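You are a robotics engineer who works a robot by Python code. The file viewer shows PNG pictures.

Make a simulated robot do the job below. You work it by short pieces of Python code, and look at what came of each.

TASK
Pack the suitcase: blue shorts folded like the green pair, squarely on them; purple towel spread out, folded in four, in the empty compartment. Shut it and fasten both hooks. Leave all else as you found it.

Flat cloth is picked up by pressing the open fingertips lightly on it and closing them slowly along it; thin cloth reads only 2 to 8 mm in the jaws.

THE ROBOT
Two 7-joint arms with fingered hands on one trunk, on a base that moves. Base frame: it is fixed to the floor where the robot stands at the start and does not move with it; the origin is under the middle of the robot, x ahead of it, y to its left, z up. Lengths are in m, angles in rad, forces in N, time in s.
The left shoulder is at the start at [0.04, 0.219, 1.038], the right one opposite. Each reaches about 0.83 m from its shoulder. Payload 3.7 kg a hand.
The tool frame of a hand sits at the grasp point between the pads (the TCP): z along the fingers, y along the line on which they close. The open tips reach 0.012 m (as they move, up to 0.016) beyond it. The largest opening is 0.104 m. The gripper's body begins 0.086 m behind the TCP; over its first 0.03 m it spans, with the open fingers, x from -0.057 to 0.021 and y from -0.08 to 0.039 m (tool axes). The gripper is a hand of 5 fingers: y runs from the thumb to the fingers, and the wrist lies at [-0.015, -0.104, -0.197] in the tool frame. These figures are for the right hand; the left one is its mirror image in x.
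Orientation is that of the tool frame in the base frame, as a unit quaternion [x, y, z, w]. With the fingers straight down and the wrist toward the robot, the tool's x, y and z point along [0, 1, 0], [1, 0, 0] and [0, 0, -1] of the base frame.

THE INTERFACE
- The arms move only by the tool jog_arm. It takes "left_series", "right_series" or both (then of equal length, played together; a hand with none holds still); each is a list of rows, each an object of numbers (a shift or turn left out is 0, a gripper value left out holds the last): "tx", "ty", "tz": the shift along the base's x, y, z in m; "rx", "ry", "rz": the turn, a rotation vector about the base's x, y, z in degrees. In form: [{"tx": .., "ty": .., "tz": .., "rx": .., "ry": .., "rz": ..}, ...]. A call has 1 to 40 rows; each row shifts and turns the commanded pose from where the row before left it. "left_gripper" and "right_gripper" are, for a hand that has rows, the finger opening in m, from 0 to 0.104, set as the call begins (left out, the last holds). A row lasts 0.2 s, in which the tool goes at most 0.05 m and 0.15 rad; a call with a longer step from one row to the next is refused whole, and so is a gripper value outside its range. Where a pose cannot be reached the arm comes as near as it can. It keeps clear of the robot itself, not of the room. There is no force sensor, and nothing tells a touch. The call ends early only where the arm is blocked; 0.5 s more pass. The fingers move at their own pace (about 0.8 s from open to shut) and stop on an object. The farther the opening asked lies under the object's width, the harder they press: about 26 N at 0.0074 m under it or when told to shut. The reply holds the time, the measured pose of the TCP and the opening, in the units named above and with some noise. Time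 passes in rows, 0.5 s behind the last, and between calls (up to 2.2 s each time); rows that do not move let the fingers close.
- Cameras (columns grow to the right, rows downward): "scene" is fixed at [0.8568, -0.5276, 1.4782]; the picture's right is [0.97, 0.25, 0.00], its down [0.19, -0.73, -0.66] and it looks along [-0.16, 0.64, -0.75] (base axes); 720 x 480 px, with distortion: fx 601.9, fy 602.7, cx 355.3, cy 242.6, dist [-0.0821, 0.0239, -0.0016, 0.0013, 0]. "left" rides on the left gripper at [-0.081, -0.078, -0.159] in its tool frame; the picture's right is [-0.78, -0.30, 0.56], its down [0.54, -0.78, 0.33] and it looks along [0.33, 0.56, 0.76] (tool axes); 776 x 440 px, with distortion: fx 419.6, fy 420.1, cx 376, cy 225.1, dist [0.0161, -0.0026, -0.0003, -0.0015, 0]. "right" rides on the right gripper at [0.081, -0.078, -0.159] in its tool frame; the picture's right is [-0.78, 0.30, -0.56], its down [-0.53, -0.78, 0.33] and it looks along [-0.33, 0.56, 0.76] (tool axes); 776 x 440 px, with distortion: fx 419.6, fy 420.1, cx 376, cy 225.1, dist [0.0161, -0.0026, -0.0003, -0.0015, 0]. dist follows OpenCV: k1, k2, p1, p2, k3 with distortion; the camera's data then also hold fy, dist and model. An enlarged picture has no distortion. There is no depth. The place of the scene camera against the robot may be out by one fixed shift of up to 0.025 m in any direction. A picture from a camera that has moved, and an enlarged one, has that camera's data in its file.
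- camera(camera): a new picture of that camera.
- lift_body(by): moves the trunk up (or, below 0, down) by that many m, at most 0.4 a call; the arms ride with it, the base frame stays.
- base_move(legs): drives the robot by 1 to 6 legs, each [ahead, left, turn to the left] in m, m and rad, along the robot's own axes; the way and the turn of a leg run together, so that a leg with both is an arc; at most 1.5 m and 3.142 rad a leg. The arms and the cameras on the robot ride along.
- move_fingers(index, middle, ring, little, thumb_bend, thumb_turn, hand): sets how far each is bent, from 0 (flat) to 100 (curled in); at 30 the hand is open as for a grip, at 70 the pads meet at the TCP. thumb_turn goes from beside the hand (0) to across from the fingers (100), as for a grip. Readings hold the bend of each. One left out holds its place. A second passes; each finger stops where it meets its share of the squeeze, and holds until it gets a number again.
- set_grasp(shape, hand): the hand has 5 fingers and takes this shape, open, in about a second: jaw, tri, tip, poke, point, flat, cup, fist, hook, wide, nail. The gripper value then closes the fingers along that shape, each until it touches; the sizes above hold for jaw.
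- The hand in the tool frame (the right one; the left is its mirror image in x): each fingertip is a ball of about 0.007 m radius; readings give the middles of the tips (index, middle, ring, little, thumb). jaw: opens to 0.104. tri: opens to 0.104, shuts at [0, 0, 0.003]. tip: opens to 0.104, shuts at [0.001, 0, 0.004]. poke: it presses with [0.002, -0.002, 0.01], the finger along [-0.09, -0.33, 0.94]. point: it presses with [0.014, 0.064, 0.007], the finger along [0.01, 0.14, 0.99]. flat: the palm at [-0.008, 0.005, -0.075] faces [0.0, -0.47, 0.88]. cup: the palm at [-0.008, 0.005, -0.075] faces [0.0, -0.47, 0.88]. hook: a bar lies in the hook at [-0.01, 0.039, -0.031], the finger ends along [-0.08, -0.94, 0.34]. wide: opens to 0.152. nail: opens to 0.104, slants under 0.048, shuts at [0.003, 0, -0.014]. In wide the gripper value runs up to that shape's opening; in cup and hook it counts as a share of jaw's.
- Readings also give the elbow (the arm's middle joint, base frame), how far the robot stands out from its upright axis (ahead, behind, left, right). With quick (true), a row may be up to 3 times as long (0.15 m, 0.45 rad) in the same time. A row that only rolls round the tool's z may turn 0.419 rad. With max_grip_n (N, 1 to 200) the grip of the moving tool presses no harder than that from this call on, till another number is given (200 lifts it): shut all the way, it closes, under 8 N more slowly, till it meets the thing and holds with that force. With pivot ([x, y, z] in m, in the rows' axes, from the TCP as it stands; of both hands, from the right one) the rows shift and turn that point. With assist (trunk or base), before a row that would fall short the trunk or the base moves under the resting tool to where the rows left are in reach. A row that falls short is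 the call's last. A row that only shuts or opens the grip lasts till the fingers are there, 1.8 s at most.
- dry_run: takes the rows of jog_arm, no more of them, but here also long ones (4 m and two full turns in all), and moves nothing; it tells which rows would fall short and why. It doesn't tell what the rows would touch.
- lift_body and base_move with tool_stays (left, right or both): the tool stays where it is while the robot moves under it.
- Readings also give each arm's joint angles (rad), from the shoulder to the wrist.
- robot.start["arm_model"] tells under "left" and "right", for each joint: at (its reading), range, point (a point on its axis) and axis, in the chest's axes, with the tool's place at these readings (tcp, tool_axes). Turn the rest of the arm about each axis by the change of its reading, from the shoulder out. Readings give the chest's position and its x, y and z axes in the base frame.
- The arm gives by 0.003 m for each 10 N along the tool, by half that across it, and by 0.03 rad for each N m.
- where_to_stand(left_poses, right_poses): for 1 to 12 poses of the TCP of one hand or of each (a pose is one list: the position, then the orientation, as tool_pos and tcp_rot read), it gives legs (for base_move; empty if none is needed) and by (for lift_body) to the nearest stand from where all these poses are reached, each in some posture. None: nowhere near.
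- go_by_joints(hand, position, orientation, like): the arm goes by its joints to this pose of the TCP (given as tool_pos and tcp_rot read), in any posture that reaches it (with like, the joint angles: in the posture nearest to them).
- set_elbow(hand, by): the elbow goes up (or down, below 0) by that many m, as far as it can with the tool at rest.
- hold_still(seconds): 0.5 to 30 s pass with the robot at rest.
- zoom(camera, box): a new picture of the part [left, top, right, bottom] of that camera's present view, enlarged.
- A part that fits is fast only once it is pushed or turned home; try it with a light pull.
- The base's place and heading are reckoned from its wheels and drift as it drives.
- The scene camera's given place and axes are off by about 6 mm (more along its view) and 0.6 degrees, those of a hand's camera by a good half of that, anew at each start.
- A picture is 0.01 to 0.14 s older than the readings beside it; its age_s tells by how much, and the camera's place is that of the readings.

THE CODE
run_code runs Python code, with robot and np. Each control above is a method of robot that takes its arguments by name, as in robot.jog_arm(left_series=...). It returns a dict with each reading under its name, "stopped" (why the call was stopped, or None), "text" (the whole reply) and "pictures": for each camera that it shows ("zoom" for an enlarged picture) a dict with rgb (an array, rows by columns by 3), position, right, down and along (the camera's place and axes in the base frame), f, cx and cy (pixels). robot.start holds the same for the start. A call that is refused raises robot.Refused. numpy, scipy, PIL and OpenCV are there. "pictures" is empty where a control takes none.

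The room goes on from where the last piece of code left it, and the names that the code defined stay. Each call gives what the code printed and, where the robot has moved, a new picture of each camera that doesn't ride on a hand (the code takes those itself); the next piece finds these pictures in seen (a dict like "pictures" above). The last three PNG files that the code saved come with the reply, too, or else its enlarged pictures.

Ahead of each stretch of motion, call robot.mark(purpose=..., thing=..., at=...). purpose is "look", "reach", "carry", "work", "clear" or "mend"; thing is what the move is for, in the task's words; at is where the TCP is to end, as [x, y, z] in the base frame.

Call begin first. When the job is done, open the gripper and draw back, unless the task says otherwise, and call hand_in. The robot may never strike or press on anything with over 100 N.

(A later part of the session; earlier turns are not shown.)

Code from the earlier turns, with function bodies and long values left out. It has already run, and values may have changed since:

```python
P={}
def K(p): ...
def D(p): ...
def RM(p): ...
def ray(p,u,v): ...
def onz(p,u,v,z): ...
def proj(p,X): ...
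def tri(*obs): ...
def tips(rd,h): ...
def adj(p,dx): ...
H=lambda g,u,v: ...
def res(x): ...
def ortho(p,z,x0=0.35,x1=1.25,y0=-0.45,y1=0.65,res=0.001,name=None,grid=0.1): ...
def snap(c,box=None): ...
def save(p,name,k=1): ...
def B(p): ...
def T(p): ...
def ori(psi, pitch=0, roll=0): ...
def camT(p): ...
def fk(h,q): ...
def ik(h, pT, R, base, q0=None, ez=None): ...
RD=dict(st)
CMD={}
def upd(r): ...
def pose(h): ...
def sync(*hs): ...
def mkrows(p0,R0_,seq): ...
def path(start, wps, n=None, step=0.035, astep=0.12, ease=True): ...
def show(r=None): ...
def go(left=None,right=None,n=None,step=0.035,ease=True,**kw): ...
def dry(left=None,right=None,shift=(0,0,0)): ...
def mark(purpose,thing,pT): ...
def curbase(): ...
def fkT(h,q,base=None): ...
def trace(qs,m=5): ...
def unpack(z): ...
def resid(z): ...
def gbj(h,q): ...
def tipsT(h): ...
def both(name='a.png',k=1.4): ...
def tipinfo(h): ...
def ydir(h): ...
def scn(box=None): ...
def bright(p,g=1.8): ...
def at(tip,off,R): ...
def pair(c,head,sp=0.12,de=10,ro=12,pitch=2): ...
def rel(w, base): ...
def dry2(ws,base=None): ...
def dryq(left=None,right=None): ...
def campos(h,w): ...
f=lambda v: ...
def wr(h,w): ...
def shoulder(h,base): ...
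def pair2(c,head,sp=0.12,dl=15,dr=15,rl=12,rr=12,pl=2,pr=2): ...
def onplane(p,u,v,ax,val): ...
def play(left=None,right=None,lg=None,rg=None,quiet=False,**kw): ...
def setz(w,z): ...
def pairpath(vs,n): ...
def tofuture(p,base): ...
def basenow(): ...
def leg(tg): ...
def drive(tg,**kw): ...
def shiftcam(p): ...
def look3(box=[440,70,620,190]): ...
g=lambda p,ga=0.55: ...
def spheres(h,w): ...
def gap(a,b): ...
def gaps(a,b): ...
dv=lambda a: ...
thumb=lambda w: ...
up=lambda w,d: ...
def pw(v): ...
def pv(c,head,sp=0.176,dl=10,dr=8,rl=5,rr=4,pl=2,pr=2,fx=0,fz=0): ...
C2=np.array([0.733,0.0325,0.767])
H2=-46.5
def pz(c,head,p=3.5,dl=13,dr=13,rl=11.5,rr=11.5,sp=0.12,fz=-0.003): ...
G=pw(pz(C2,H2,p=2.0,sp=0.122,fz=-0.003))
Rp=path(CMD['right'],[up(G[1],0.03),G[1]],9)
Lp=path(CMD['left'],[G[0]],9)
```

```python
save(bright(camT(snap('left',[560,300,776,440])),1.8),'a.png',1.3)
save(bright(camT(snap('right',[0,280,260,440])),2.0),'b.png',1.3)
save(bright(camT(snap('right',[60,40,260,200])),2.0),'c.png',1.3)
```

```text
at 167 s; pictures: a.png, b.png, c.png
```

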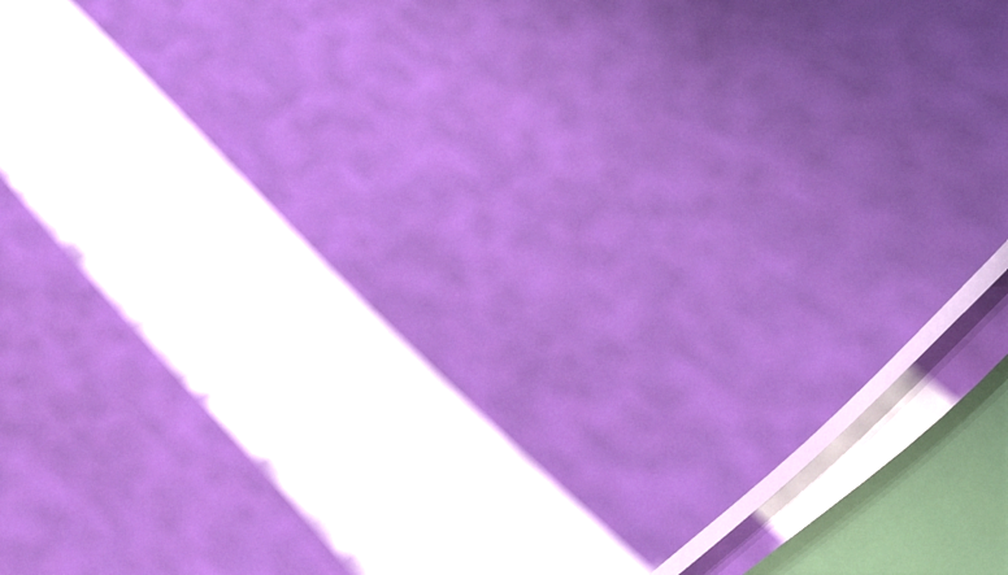

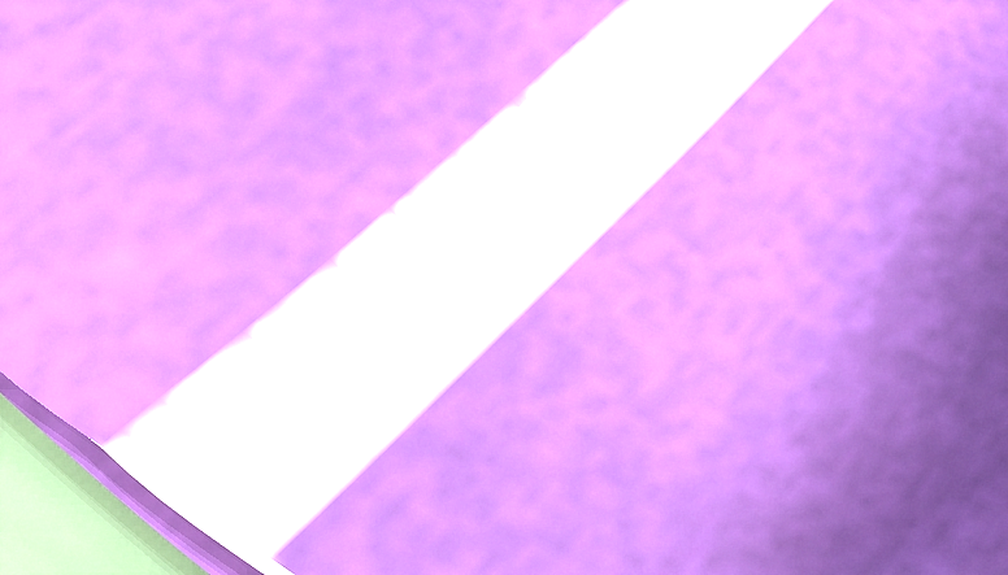

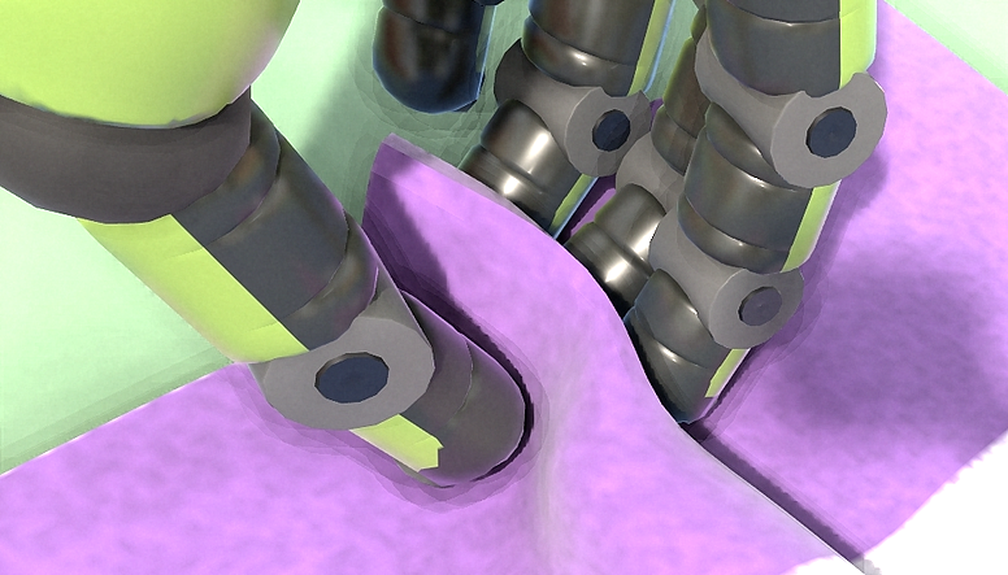

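```python
for w,dz in((0.008,-0.0008),(0.0,-0.0006)):
    play([up(G[0],dz)],[up(G[1],dz)],lg=w,rg=w,quiet=True)
    print([ (round(RD[h+'_grip_width'],4), round((pose(h)[0][2]-CMD[h][0][2])*1000,1)) for h in('left','right')])
mark('work','purple towel',up(G[0],0.12)[0])
go(left=[up(G[0],0.045)],right=[up(G[1],0.048)],n=5,lg=0,rg=0)
look3([260,220,500,420])
```

```text
[(0.0097, np.float64(2.9)), (0.0095, np.float64(2.2))]
[(0.0056, np.float64(3.2)), (0.0061, np.float64(2.0))]
left T [0.776  0.0745 0.812 ] err [-1.2  0.   0. ] aerr 0.6 w 0.0017 elb [0.59 0.41 1.1 ] q [1.48, 0.565, -1.874, 1.484, 1.934, -0.571, -0.312]
right T [ 0.6866 -0.0068  0.8122] err [-0.1  0.5  0.2] aerr 0.3 w 0.0009 elb [ 0.51 -0.26  0.9 ] q [0.688, 0.307, -1.175, 2.07, 0.045, -1.986, 1.754]
t 170.4 base [0.2741, -0.003, -0.164] chest [0.2734, -0.0037, 1.1339]
at 170 s; pictures: scene, a.png, b.png
```

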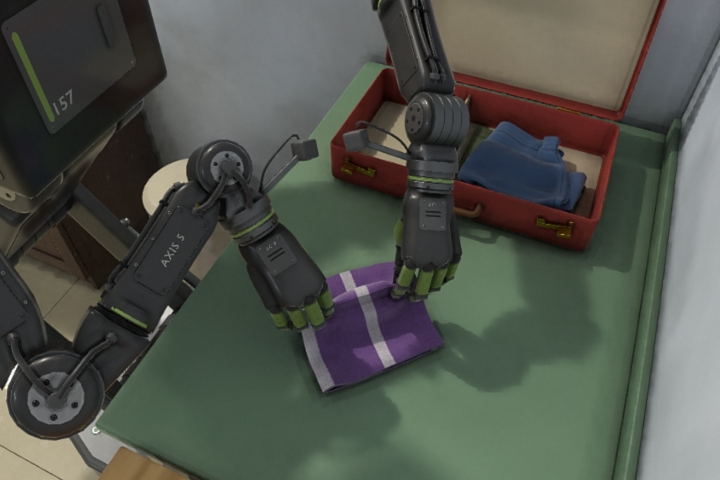

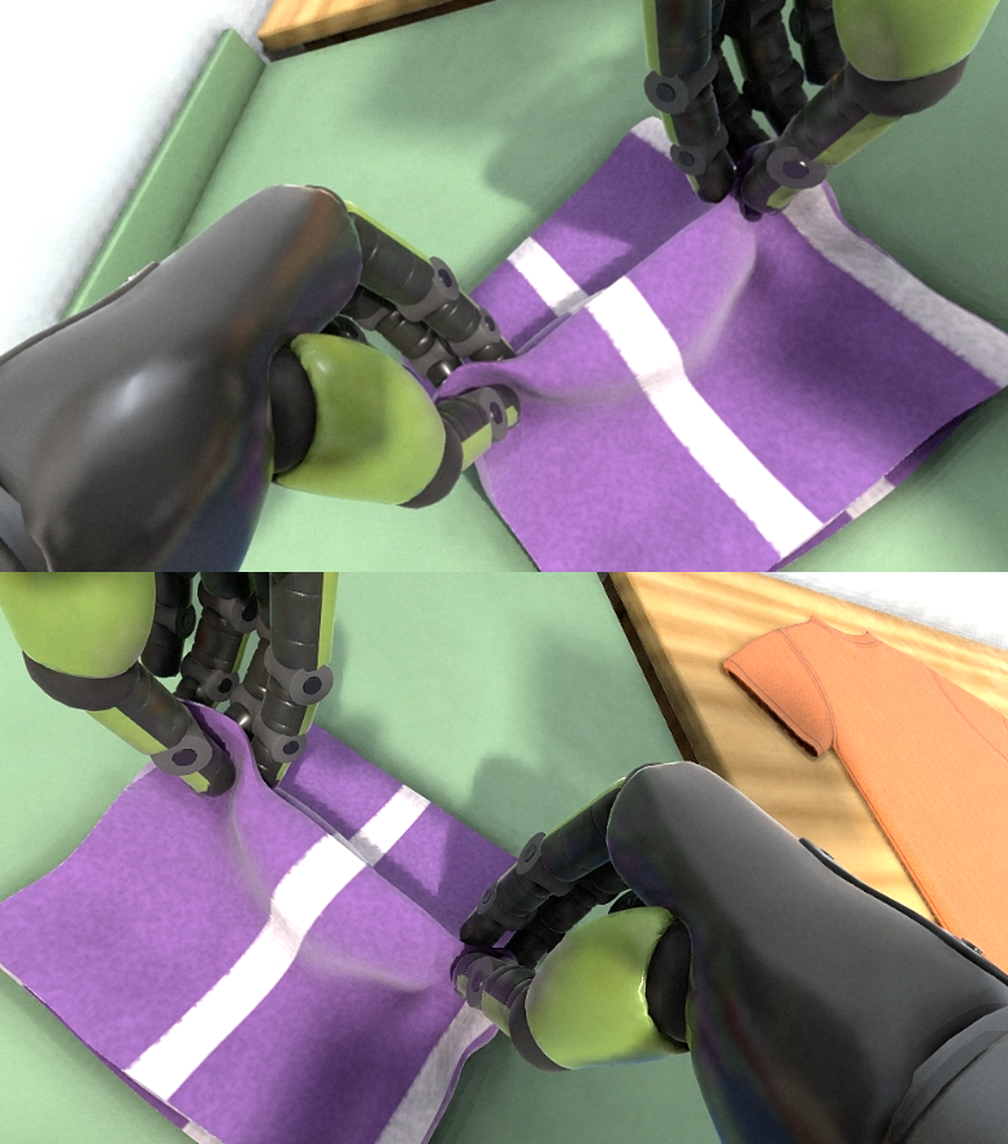

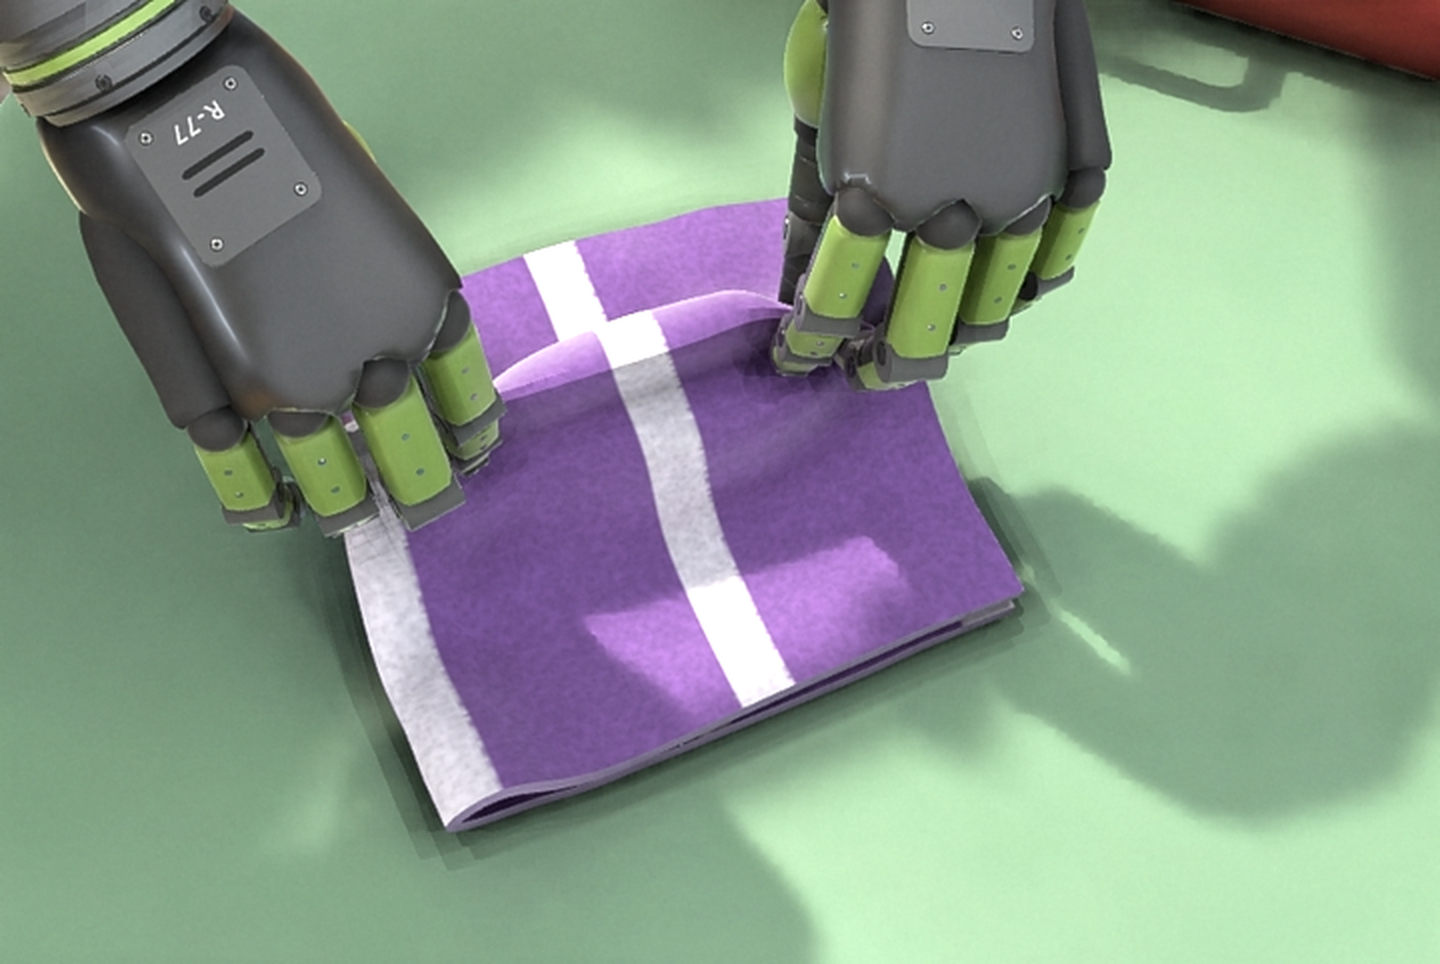

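```python
Va=pv(C2+[0,0,0.045],H2,0.122,13,13,11.5,11.5,2,2,-0.003,0)
Vb=pv((0.737,0.035,0.85),-40,0.125,12,13,11.5,11.5,2,2,-0.002,0)
Vc=pv((0.75,0.06,0.895),-20,0.127,10,12,11.5,11.5,2,2,0,0)
Vd=pv((0.765,0.085,0.90),0,0.127,10,10,11.5,11.5,2,2,0,0)
Ls,Rs=pairpath([Va,Vb,Vc,Vd],14); print(min(gaps(Ls,Rs))); r=dryq(Ls,Rs)
if 'every row' in r['text']:
    mark('work','purple towel',Ls[-1][0]); play(Ls,Rs,lg=0,rg=0); look3([280,150,520,350])
```

```text
0.012
['every row is in reach']
left T [0.764  0.1465 0.9013] err [-1.  -2.   1.3] aerr 1.0 w 0.0 elb [0.54 0.47 1.18] q [1.819, 0.803, -2.037, 2.033, 0.922, -0.803, 1.445]
right T [0.7634 0.0249 0.8999] err [-1.6  3.4 -0.1] aerr 0.5 w 0.0 elb [ 0.55 -0.3   0.97] q [0.949, 0.415, -0.984, 1.934, 0.606, -1.485, 1.03]
t 173.7 base [0.2741, -0.003, -0.164] chest [0.2736, -0.0036, 1.1335]
at 174 s; pictures: scene, a.png, b.png
```

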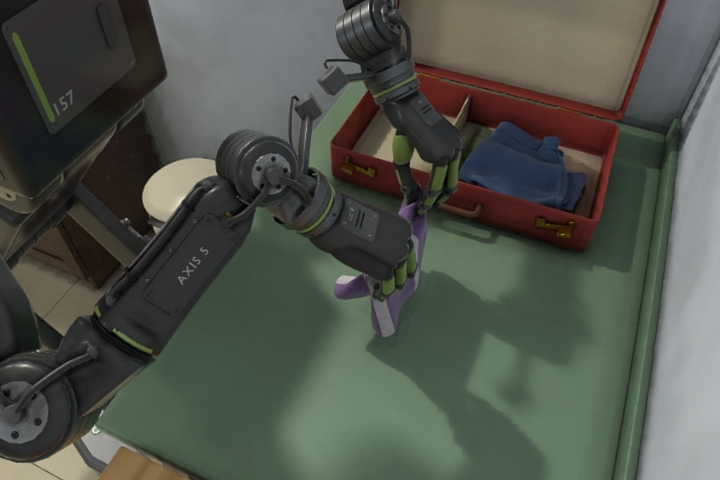

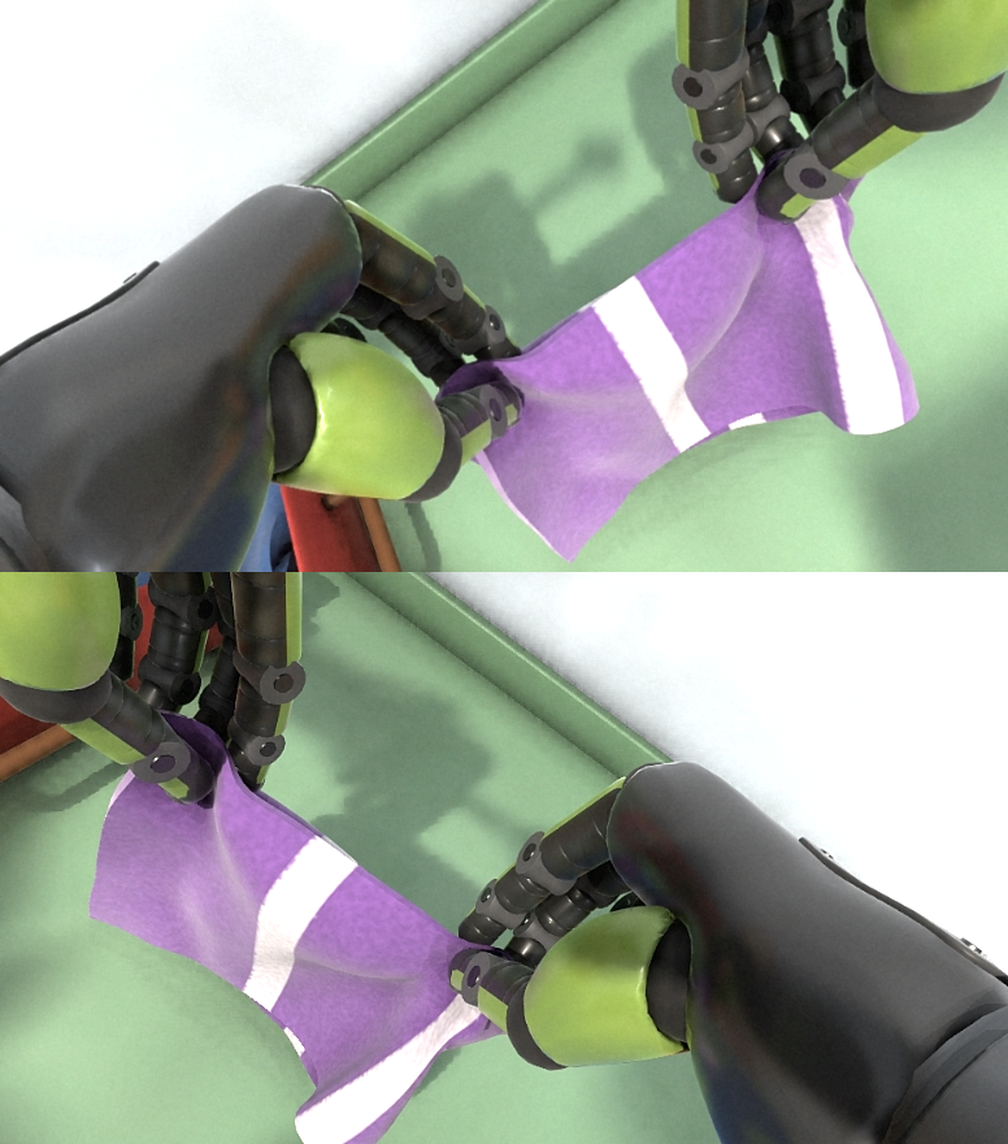

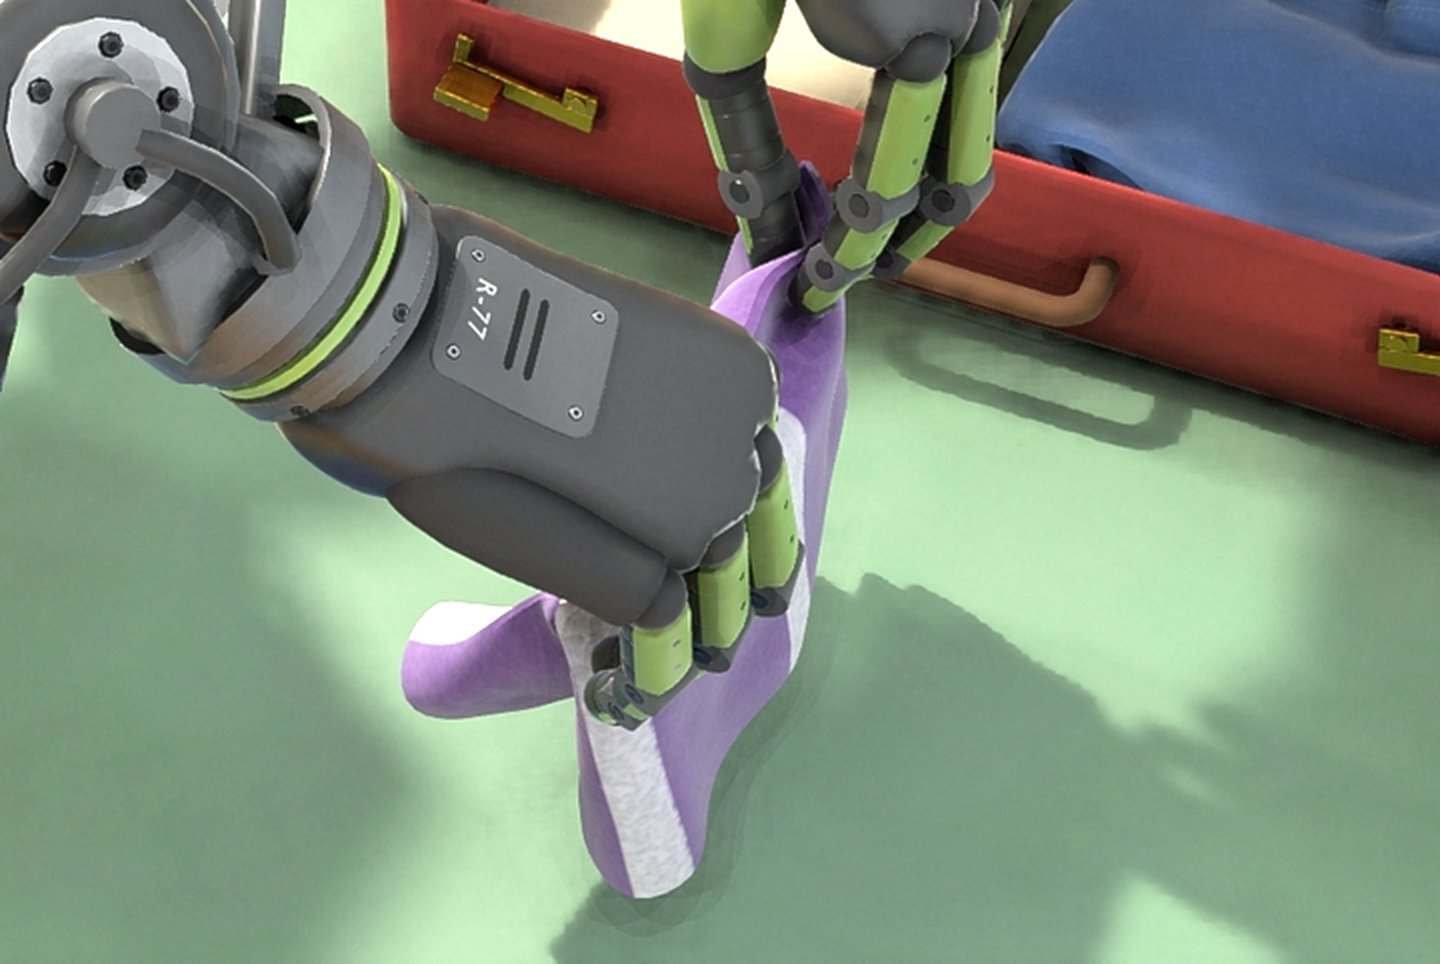

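```python
V1=pv((0.825,0.08,0.885),0,0.122,10,10,11.5,11.5,24,24,0,0)
V2=pv((0.825,0.08,0.835),0,0.122,10,10,11.5,11.5,38,38,0,0)
V3=pv((0.765,0.08,0.803),0,0.122,10,10,11.5,11.5,42,42,0,0)
V4=pv((0.68,0.08,0.782),0,0.122,10,10,11.5,11.5,45,45,0,0)
Ls,Rs=pairpath([Vd,V1,V2,V3,V4],22); print(min(gaps(Ls,Rs))); r=dryq(Ls,Rs)
if 'every row' in r['text']:
    mark('work','purple towel',Ls[-1][0]); n1=15
    play(Ls[:n1],Rs[:n1],lg=0,rg=0); look3([280,180,520,380])
```

```text
0.007
['every row is in reach']
left T [0.7752 0.142  0.8064] err [-0.3  1.  -0.2] aerr 0.6 w 0.0 elb [0.52 0.47 1.03] q [1.133, 0.785, -1.953, 1.984, -0.614, -1.094, 2.016]
right T [0.775  0.0193 0.8064] err [-0.5  0.3 -0.2] aerr 0.3 w 0.0 elb [ 0.44 -0.31  0.88] q [0.442, 0.473, -1.1, 1.892, -0.62, -0.887, 1.312]
t 177.4 base [0.2741, -0.003, -0.164] chest [0.2725, -0.0038, 1.1343]
at 177 s; pictures: scene, a.png, b.png
```

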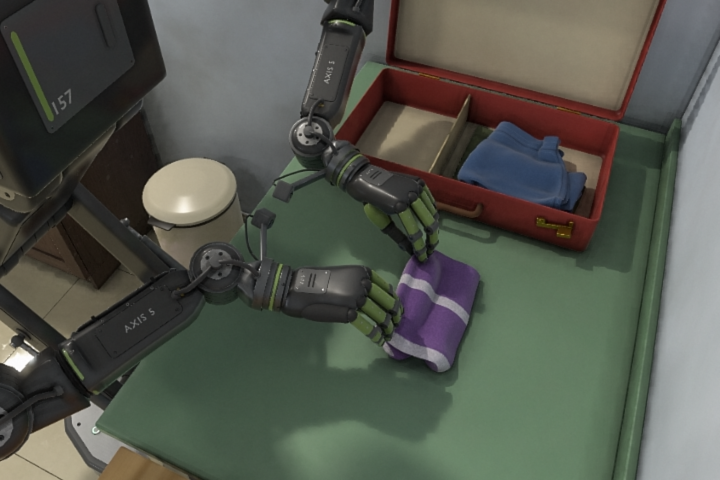

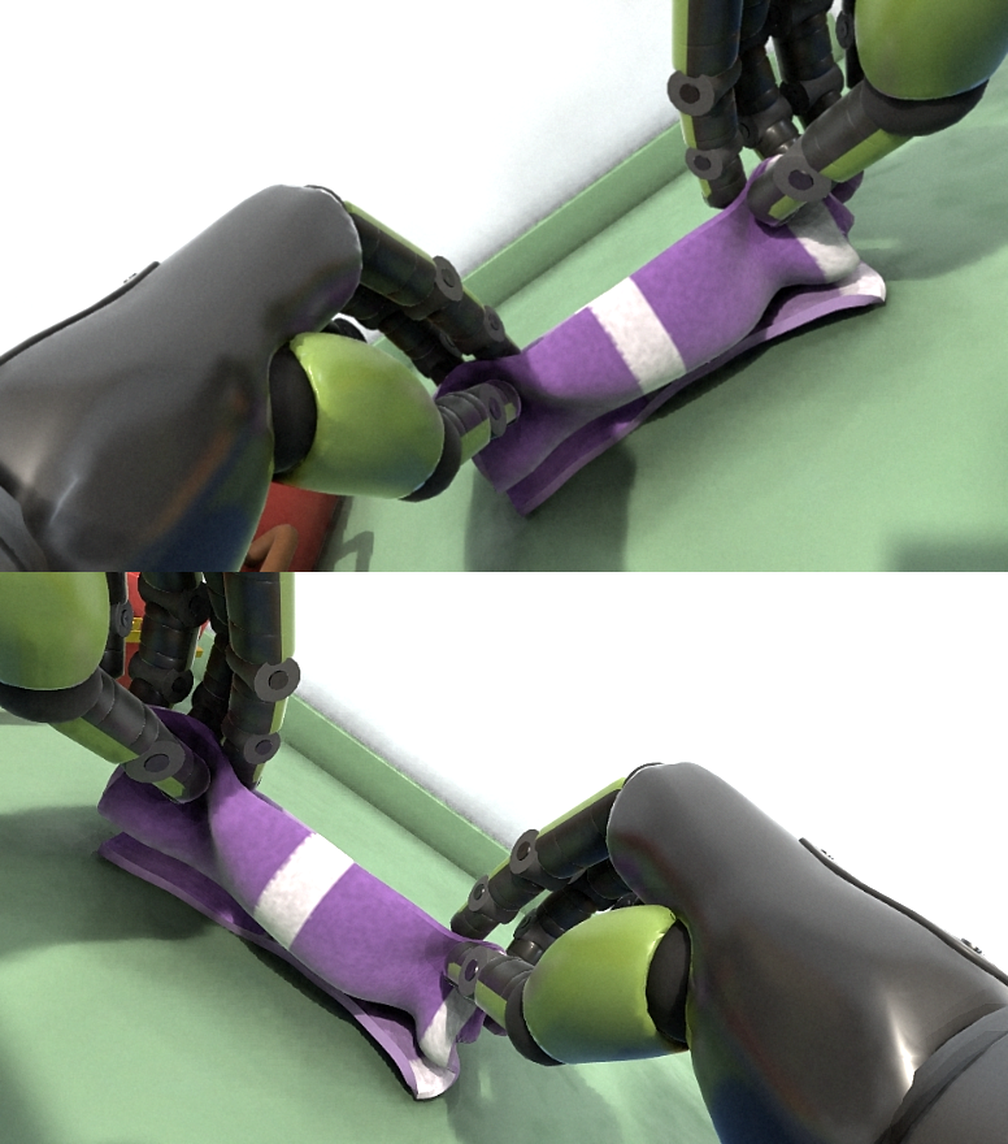

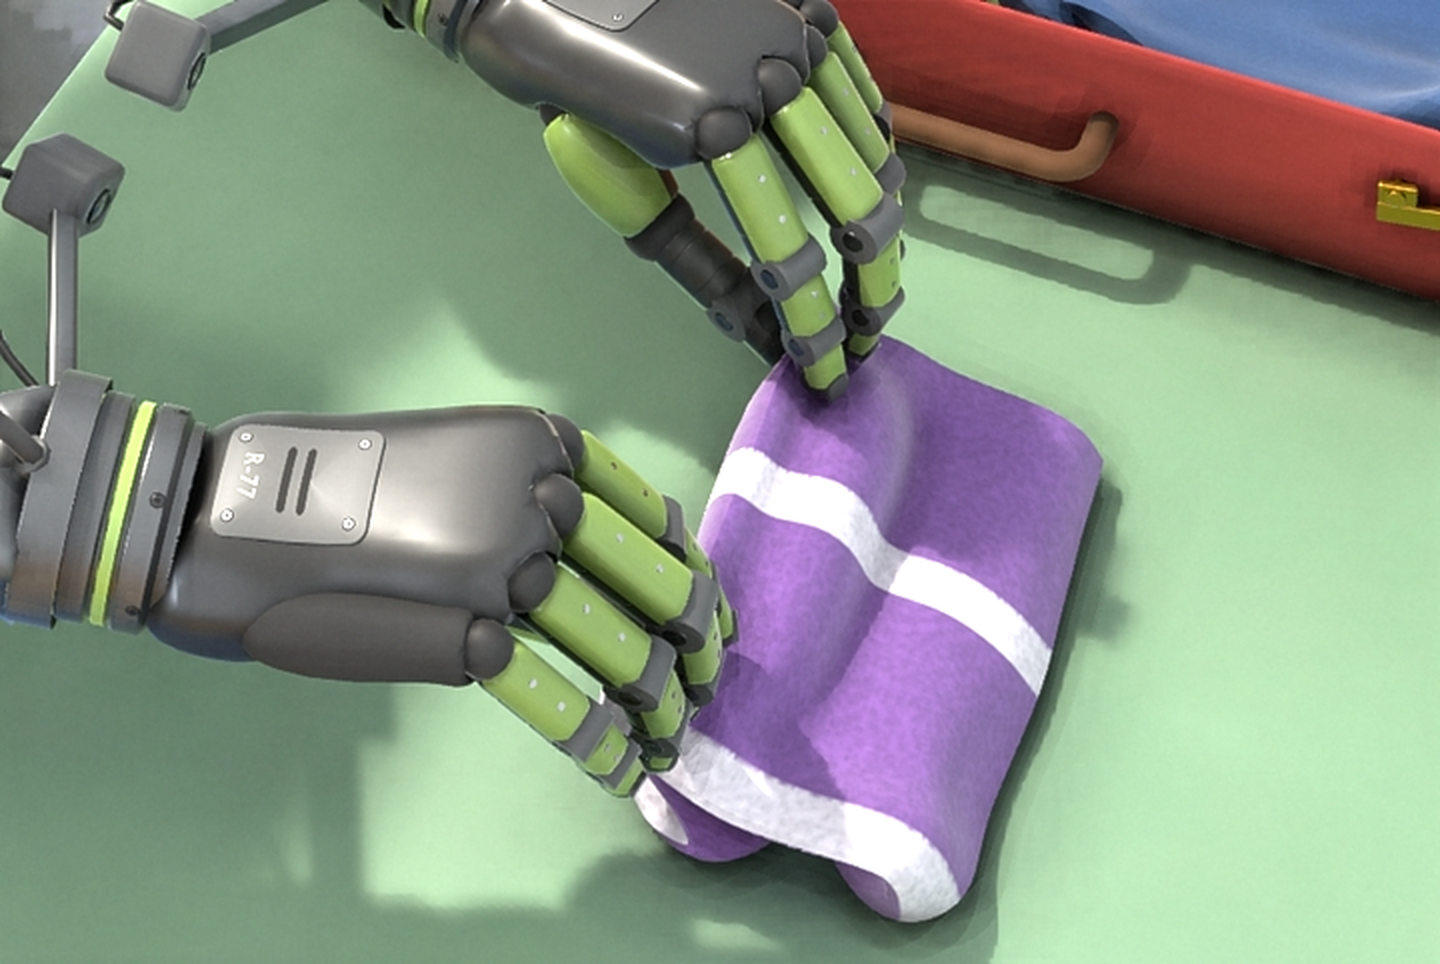

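```python
Vn=pv((0.7755,0.08,0.8066),0,0.122,10,10,11.5,11.5,41.5,41.5,0,0)
V5=pv((0.745,0.08,0.822),0,0.122,10,10,11.5,11.5,41,41,0,0)
V6=pv((0.70,0.08,0.82),0,0.122,10,10,11.5,11.5,41,41,0,0)
V7=pv((0.63,0.08,0.782),0,0.122,10,10,11.5,11.5,42,42,0,0)
Ls,Rs=pairpath([Vn,V5,V6,V7],12); r=dryq(Ls,Rs)
Ls,Rs=pairpath([Vn,V5,V6],7)
play(Ls,Rs,lg=0,rg=0); look3([260,170,500,370])
```

```text
['every row is in reach']
left T [0.6993 0.1424 0.8198] err [-0.7  1.4 -0.2] aerr 0.9 w 0.0 elb [0.5  0.48 1.02] q [1.061, 0.859, -1.998, 2.229, -0.695, -1.278, 1.927]
right T [0.6991 0.0195 0.8192] err [-0.9  0.5 -0.8] aerr 0.5 w 0.0 elb [ 0.4  -0.33  0.87] q [0.328, 0.534, -1.164, 2.133, -0.698, -1.049, 1.285]
t 179.3 base [0.2741, -0.003, -0.164] chest [0.2723, -0.0036, 1.1335]
at 179 s; pictures: scene, a.png, b.png
```

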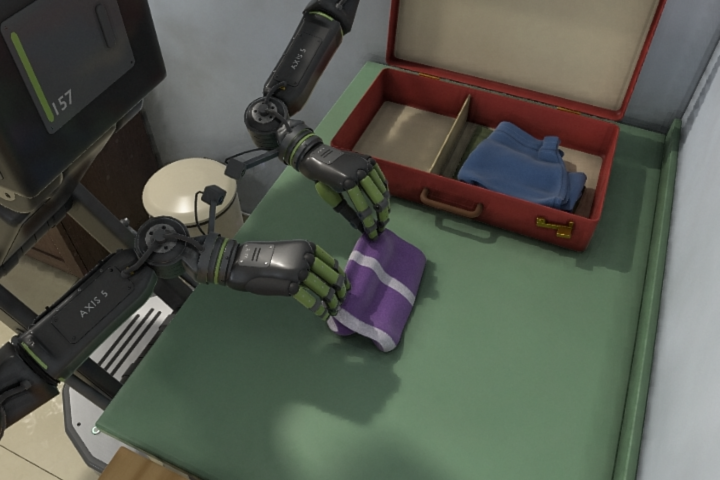

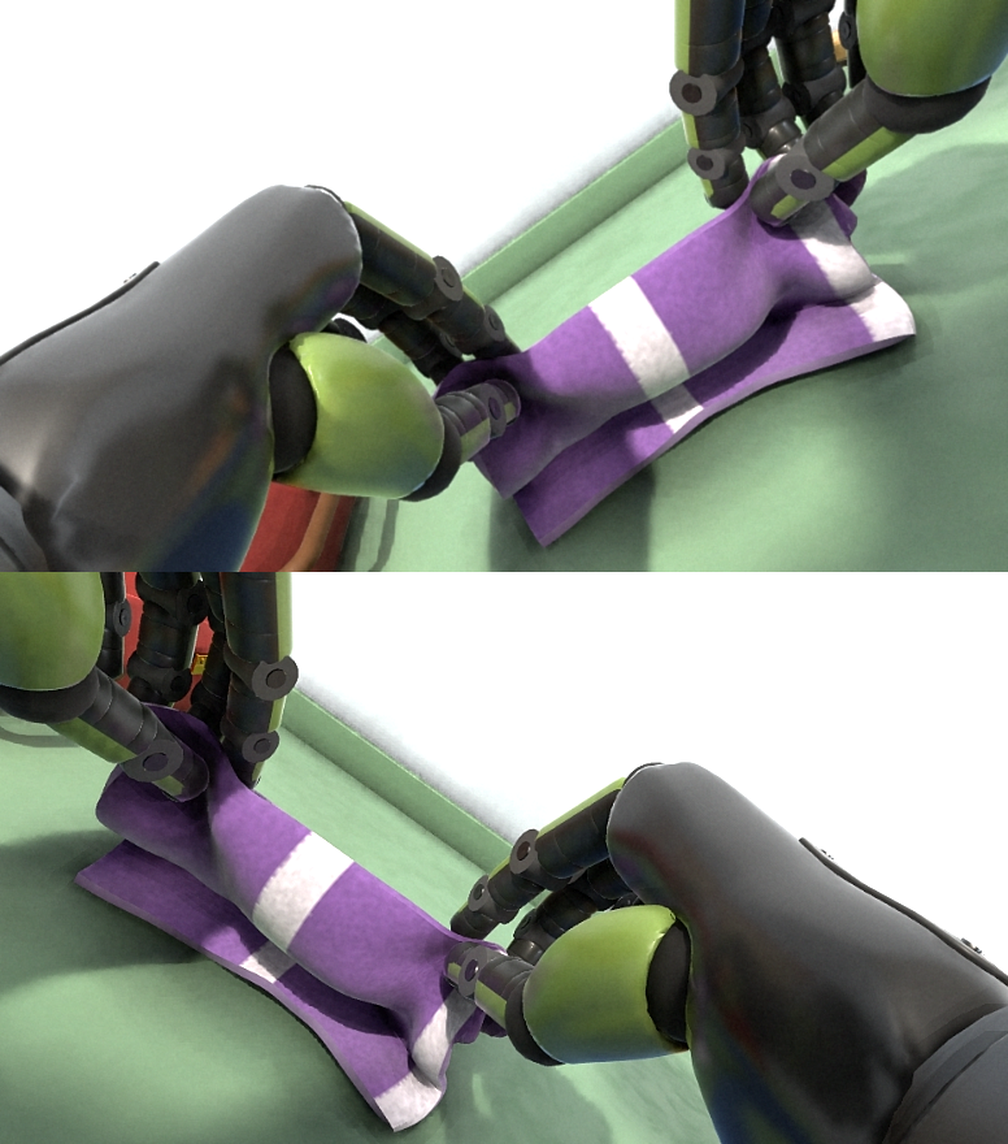

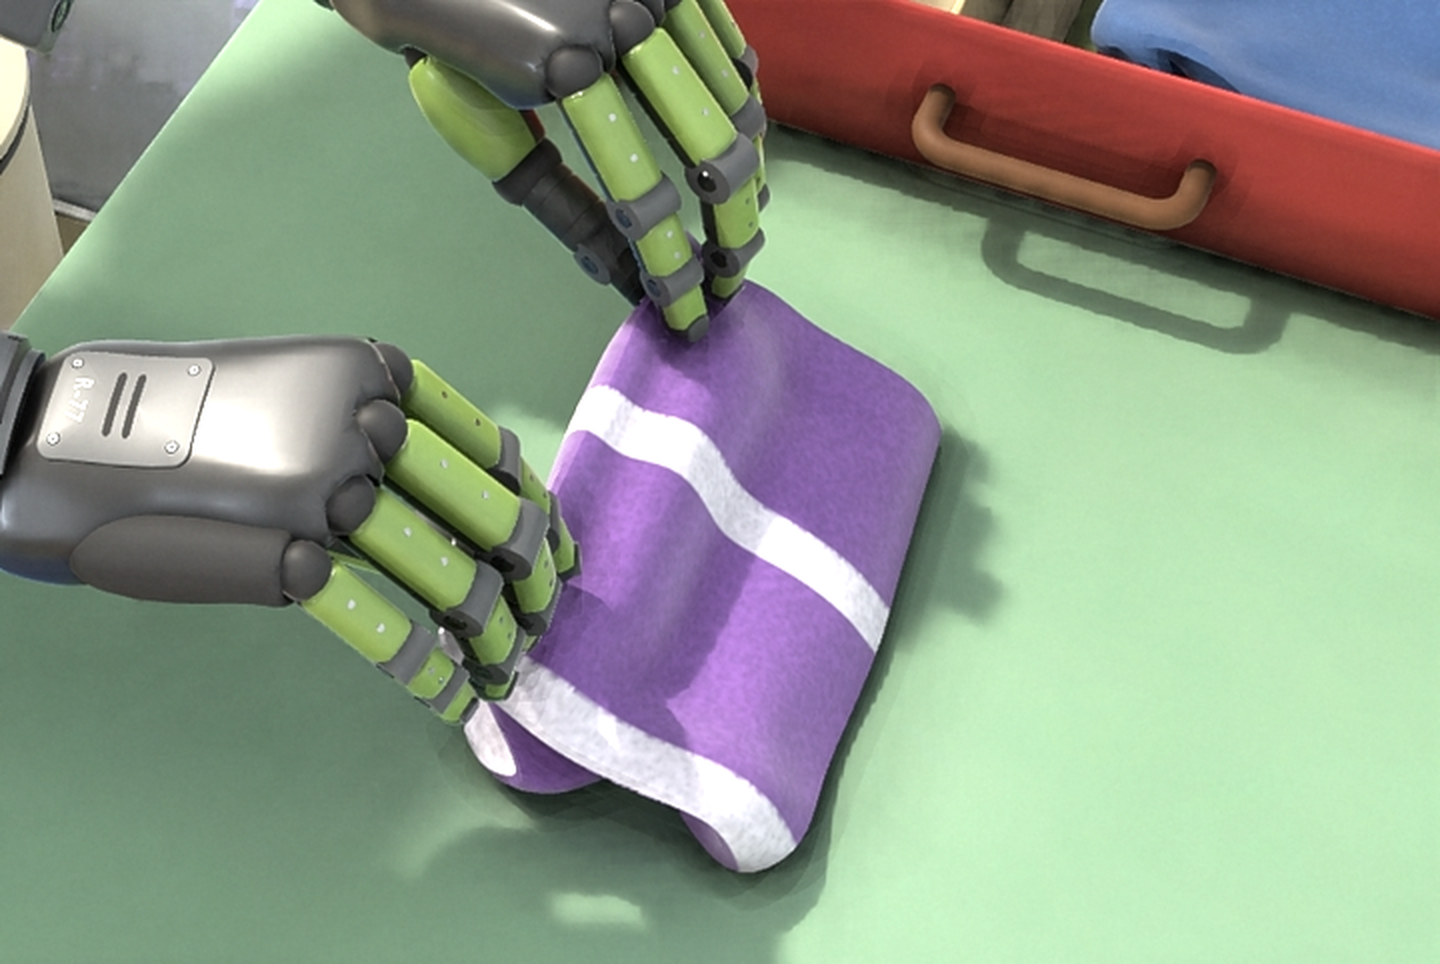

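```python
V8=pv((0.685,0.08,0.86),0,0.122,10,10,11.5,11.5,24,24,0,0)
V9=pv((0.665,0.08,0.885),0,0.122,10,10,11.5,11.5,-6,-6,0,0)
F1=pv((0.70,0.08,0.85),0,0.122,10,10,11.5,11.5,-8,-8,0,0)
F2=pv((0.76,0.08,0.815),0,0.122,10,10,11.5,11.5,-12,-12,0,0)
F3=pv((0.83,0.08,0.782),0,0.122,10,10,11.5,11.5,-40,-40,0,0)
Ls,Rs=pairpath([V6,V8,V9,F1,F2,F3],30); r=dryq(Ls,Rs)
Ls,Rs=pairpath([V6,V8,V9],10)
mark('mend','purple towel',Ls[-1][0])
play(Ls,Rs,lg=0,rg=0); look3([220,130,460,330])
```

```text
['every row is in reach']
left T [0.6646 0.142  0.884 ] err [-0.4  1.  -1. ] aerr 0.7 w 0.0 elb [0.52 0.49 1.14] q [1.604, 0.913, -1.813, 2.302, 0.918, -1.068, 1.489]
right T [0.6648 0.0197 0.8837] err [-0.2  0.7 -1.3] aerr 0.5 w 0.0 elb [ 0.51 -0.27  0.91] q [0.682, 0.339, -0.81, 2.197, 0.541, -1.794, 1.012]
t 181.7 base [0.2741, -0.003, -0.164] chest [0.273, -0.0034, 1.134]
at 182 s; pictures: scene, a.png, b.png
```

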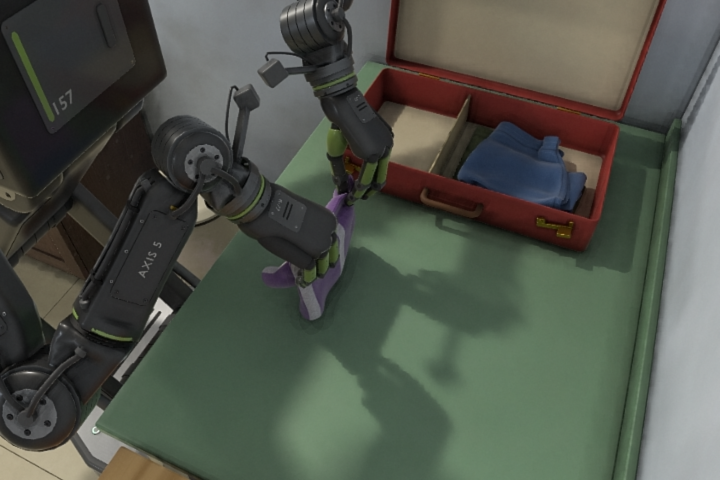

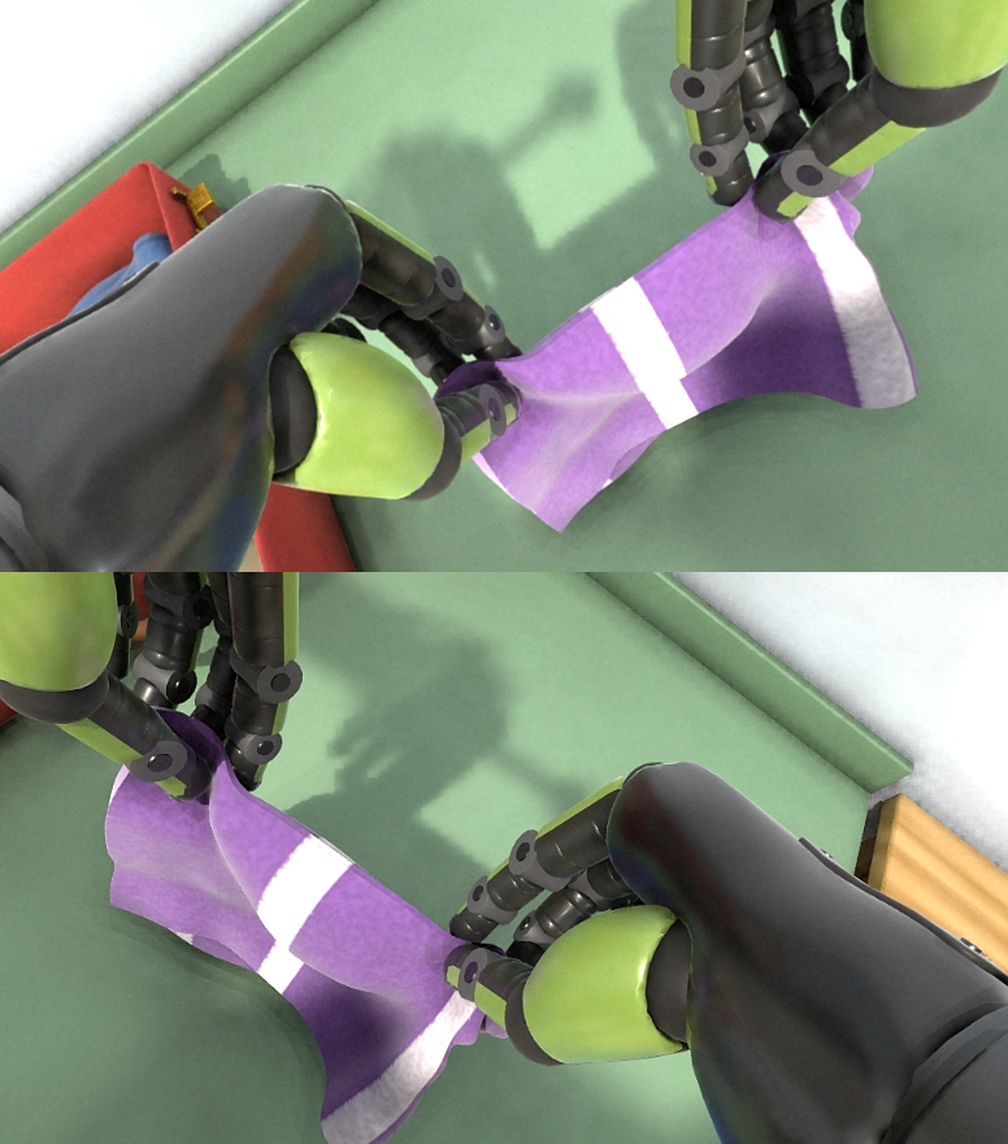

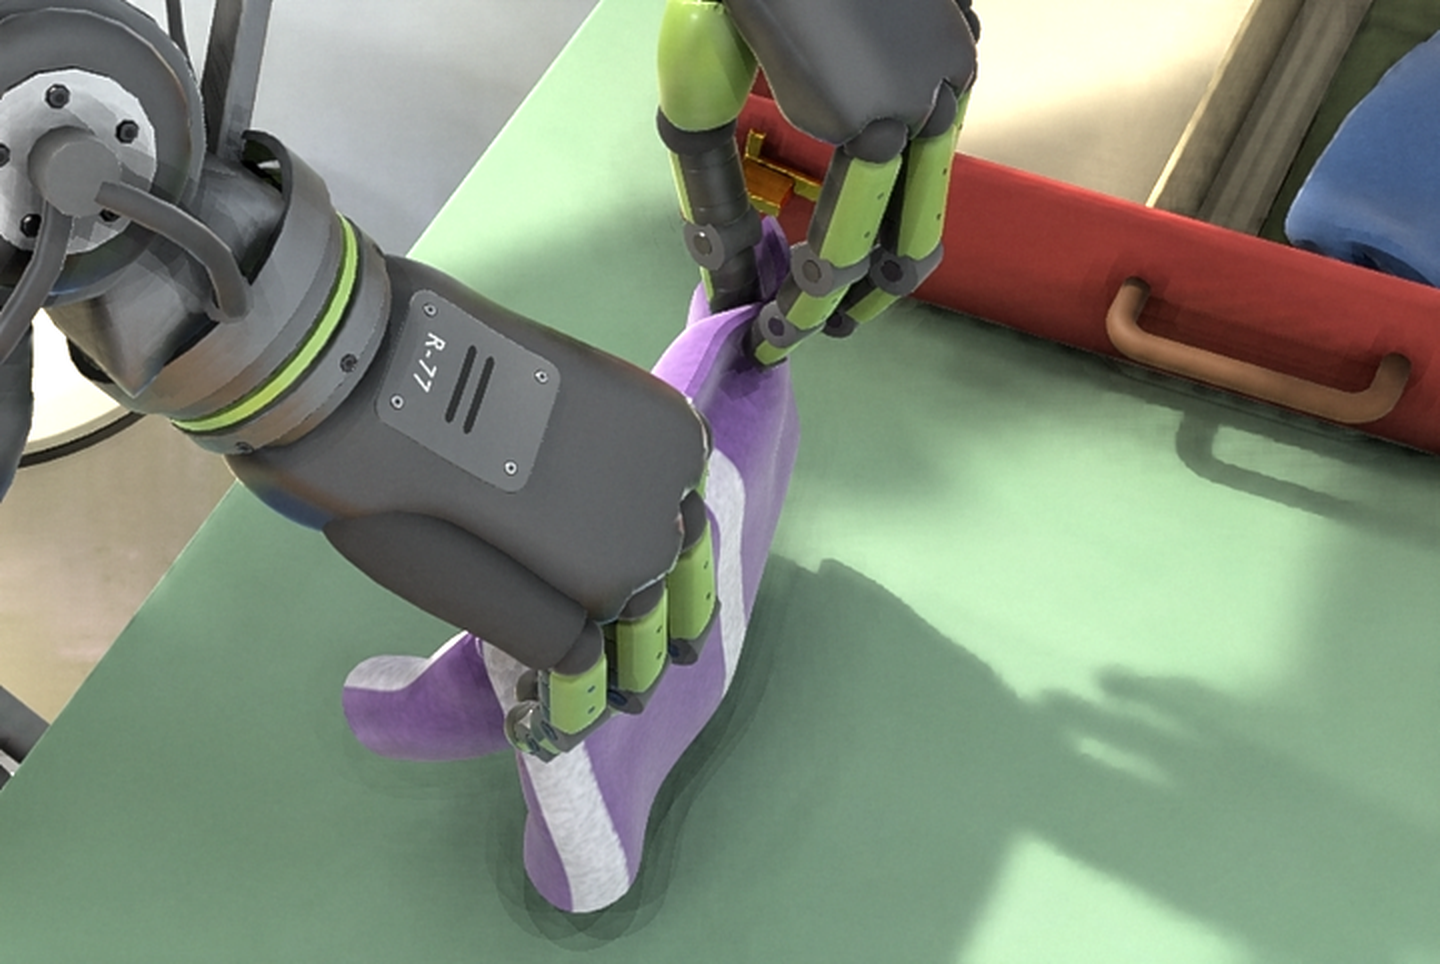

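```python
for uv in ((580,905),(530,860),(640,820),(730,680),(350,700)):
    o,d=ray(P['s'],uv[0]/2,uv[1]/2)
    print(uv,[ (o+d*(z-o[2])/d[2]).round(3).tolist() for z in (0.755,0.77,0.785,0.80)])
print(tri((shiftcam(P['l']),915/1.3,395/1.3),(shiftcam(P['r']),345/1.3,(1140-572)/1.3),(P['s'],345/2,690/2)))
print(tri((shiftcam(P['l']),560/1.3,530/1.3),(shiftcam(P['r']),110/1.3,(905-572)/1.3)))
```

```text
(580, 905) [[0.672, 0.013, 0.755], [0.677, 0.004, 0.77], [0.682, -0.005, 0.785], [0.687, -0.013, 0.8]]
(530, 860) [[0.651, 0.021, 0.755], [0.656, 0.012, 0.77], [0.662, 0.004, 0.785], [0.668, -0.005, 0.8]]
(640, 820) [[0.675, 0.048, 0.755], [0.68, 0.038, 0.77], [0.685, 0.029, 0.785], [0.69, 0.019, 0.8]]
(730, 680) [[0.678, 0.108, 0.755], [0.683, 0.097, 0.77], [0.688, 0.087, 0.785], [0.693, 0.076, 0.8]]
(350, 700) [[0.572, 0.053, 0.755], [0.579, 0.044, 0.77], [0.586, 0.034, 0.785], [0.593, 0.024, 0.8]]
(array([0.5981, 0.0211, 0.8116]), [0.0008, 0.0034, 0.0026])
(array([0.6319, 0.176 , 0.7607]), [0.0023, 0.0023])
at 182 s; pictures: none, as the robot has not moved
```

```python
F1=pv((0.715,0.08,0.861),0,0.122,10,10,11.5,11.5,-6,-6,0,0)
F2=pv((0.775,0.08,0.828),0,0.122,10,10,11.5,11.5,-9,-9,0,0)
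Ls,Rs=pairpath([V9,F1,F2],9)
mark('work','purple towel',pw(F3)[0][0])
play(Ls,Rs,lg=0,rg=0); look3([260,170,500,370])
```

```text
left T [0.7742 0.1422 0.8279] err [-0.8  1.2 -0.1] aerr 0.9 w 0.0 elb [0.56 0.45 1.12] q [1.539, 0.73, -1.868, 1.791, 1.103, -0.822, 1.185]
right T [0.7744 0.0197 0.8272] err [-0.6  0.7 -0.8] aerr 0.2 w 0.0 elb [ 0.53 -0.26  0.92] q [0.763, 0.279, -0.796, 1.691, 0.588, -1.499, 0.778]
t 184.4 base [0.2741, -0.003, -0.164] chest [0.2743, -0.0035, 1.134]
at 184 s; pictures: scene, a.png, b.png
```

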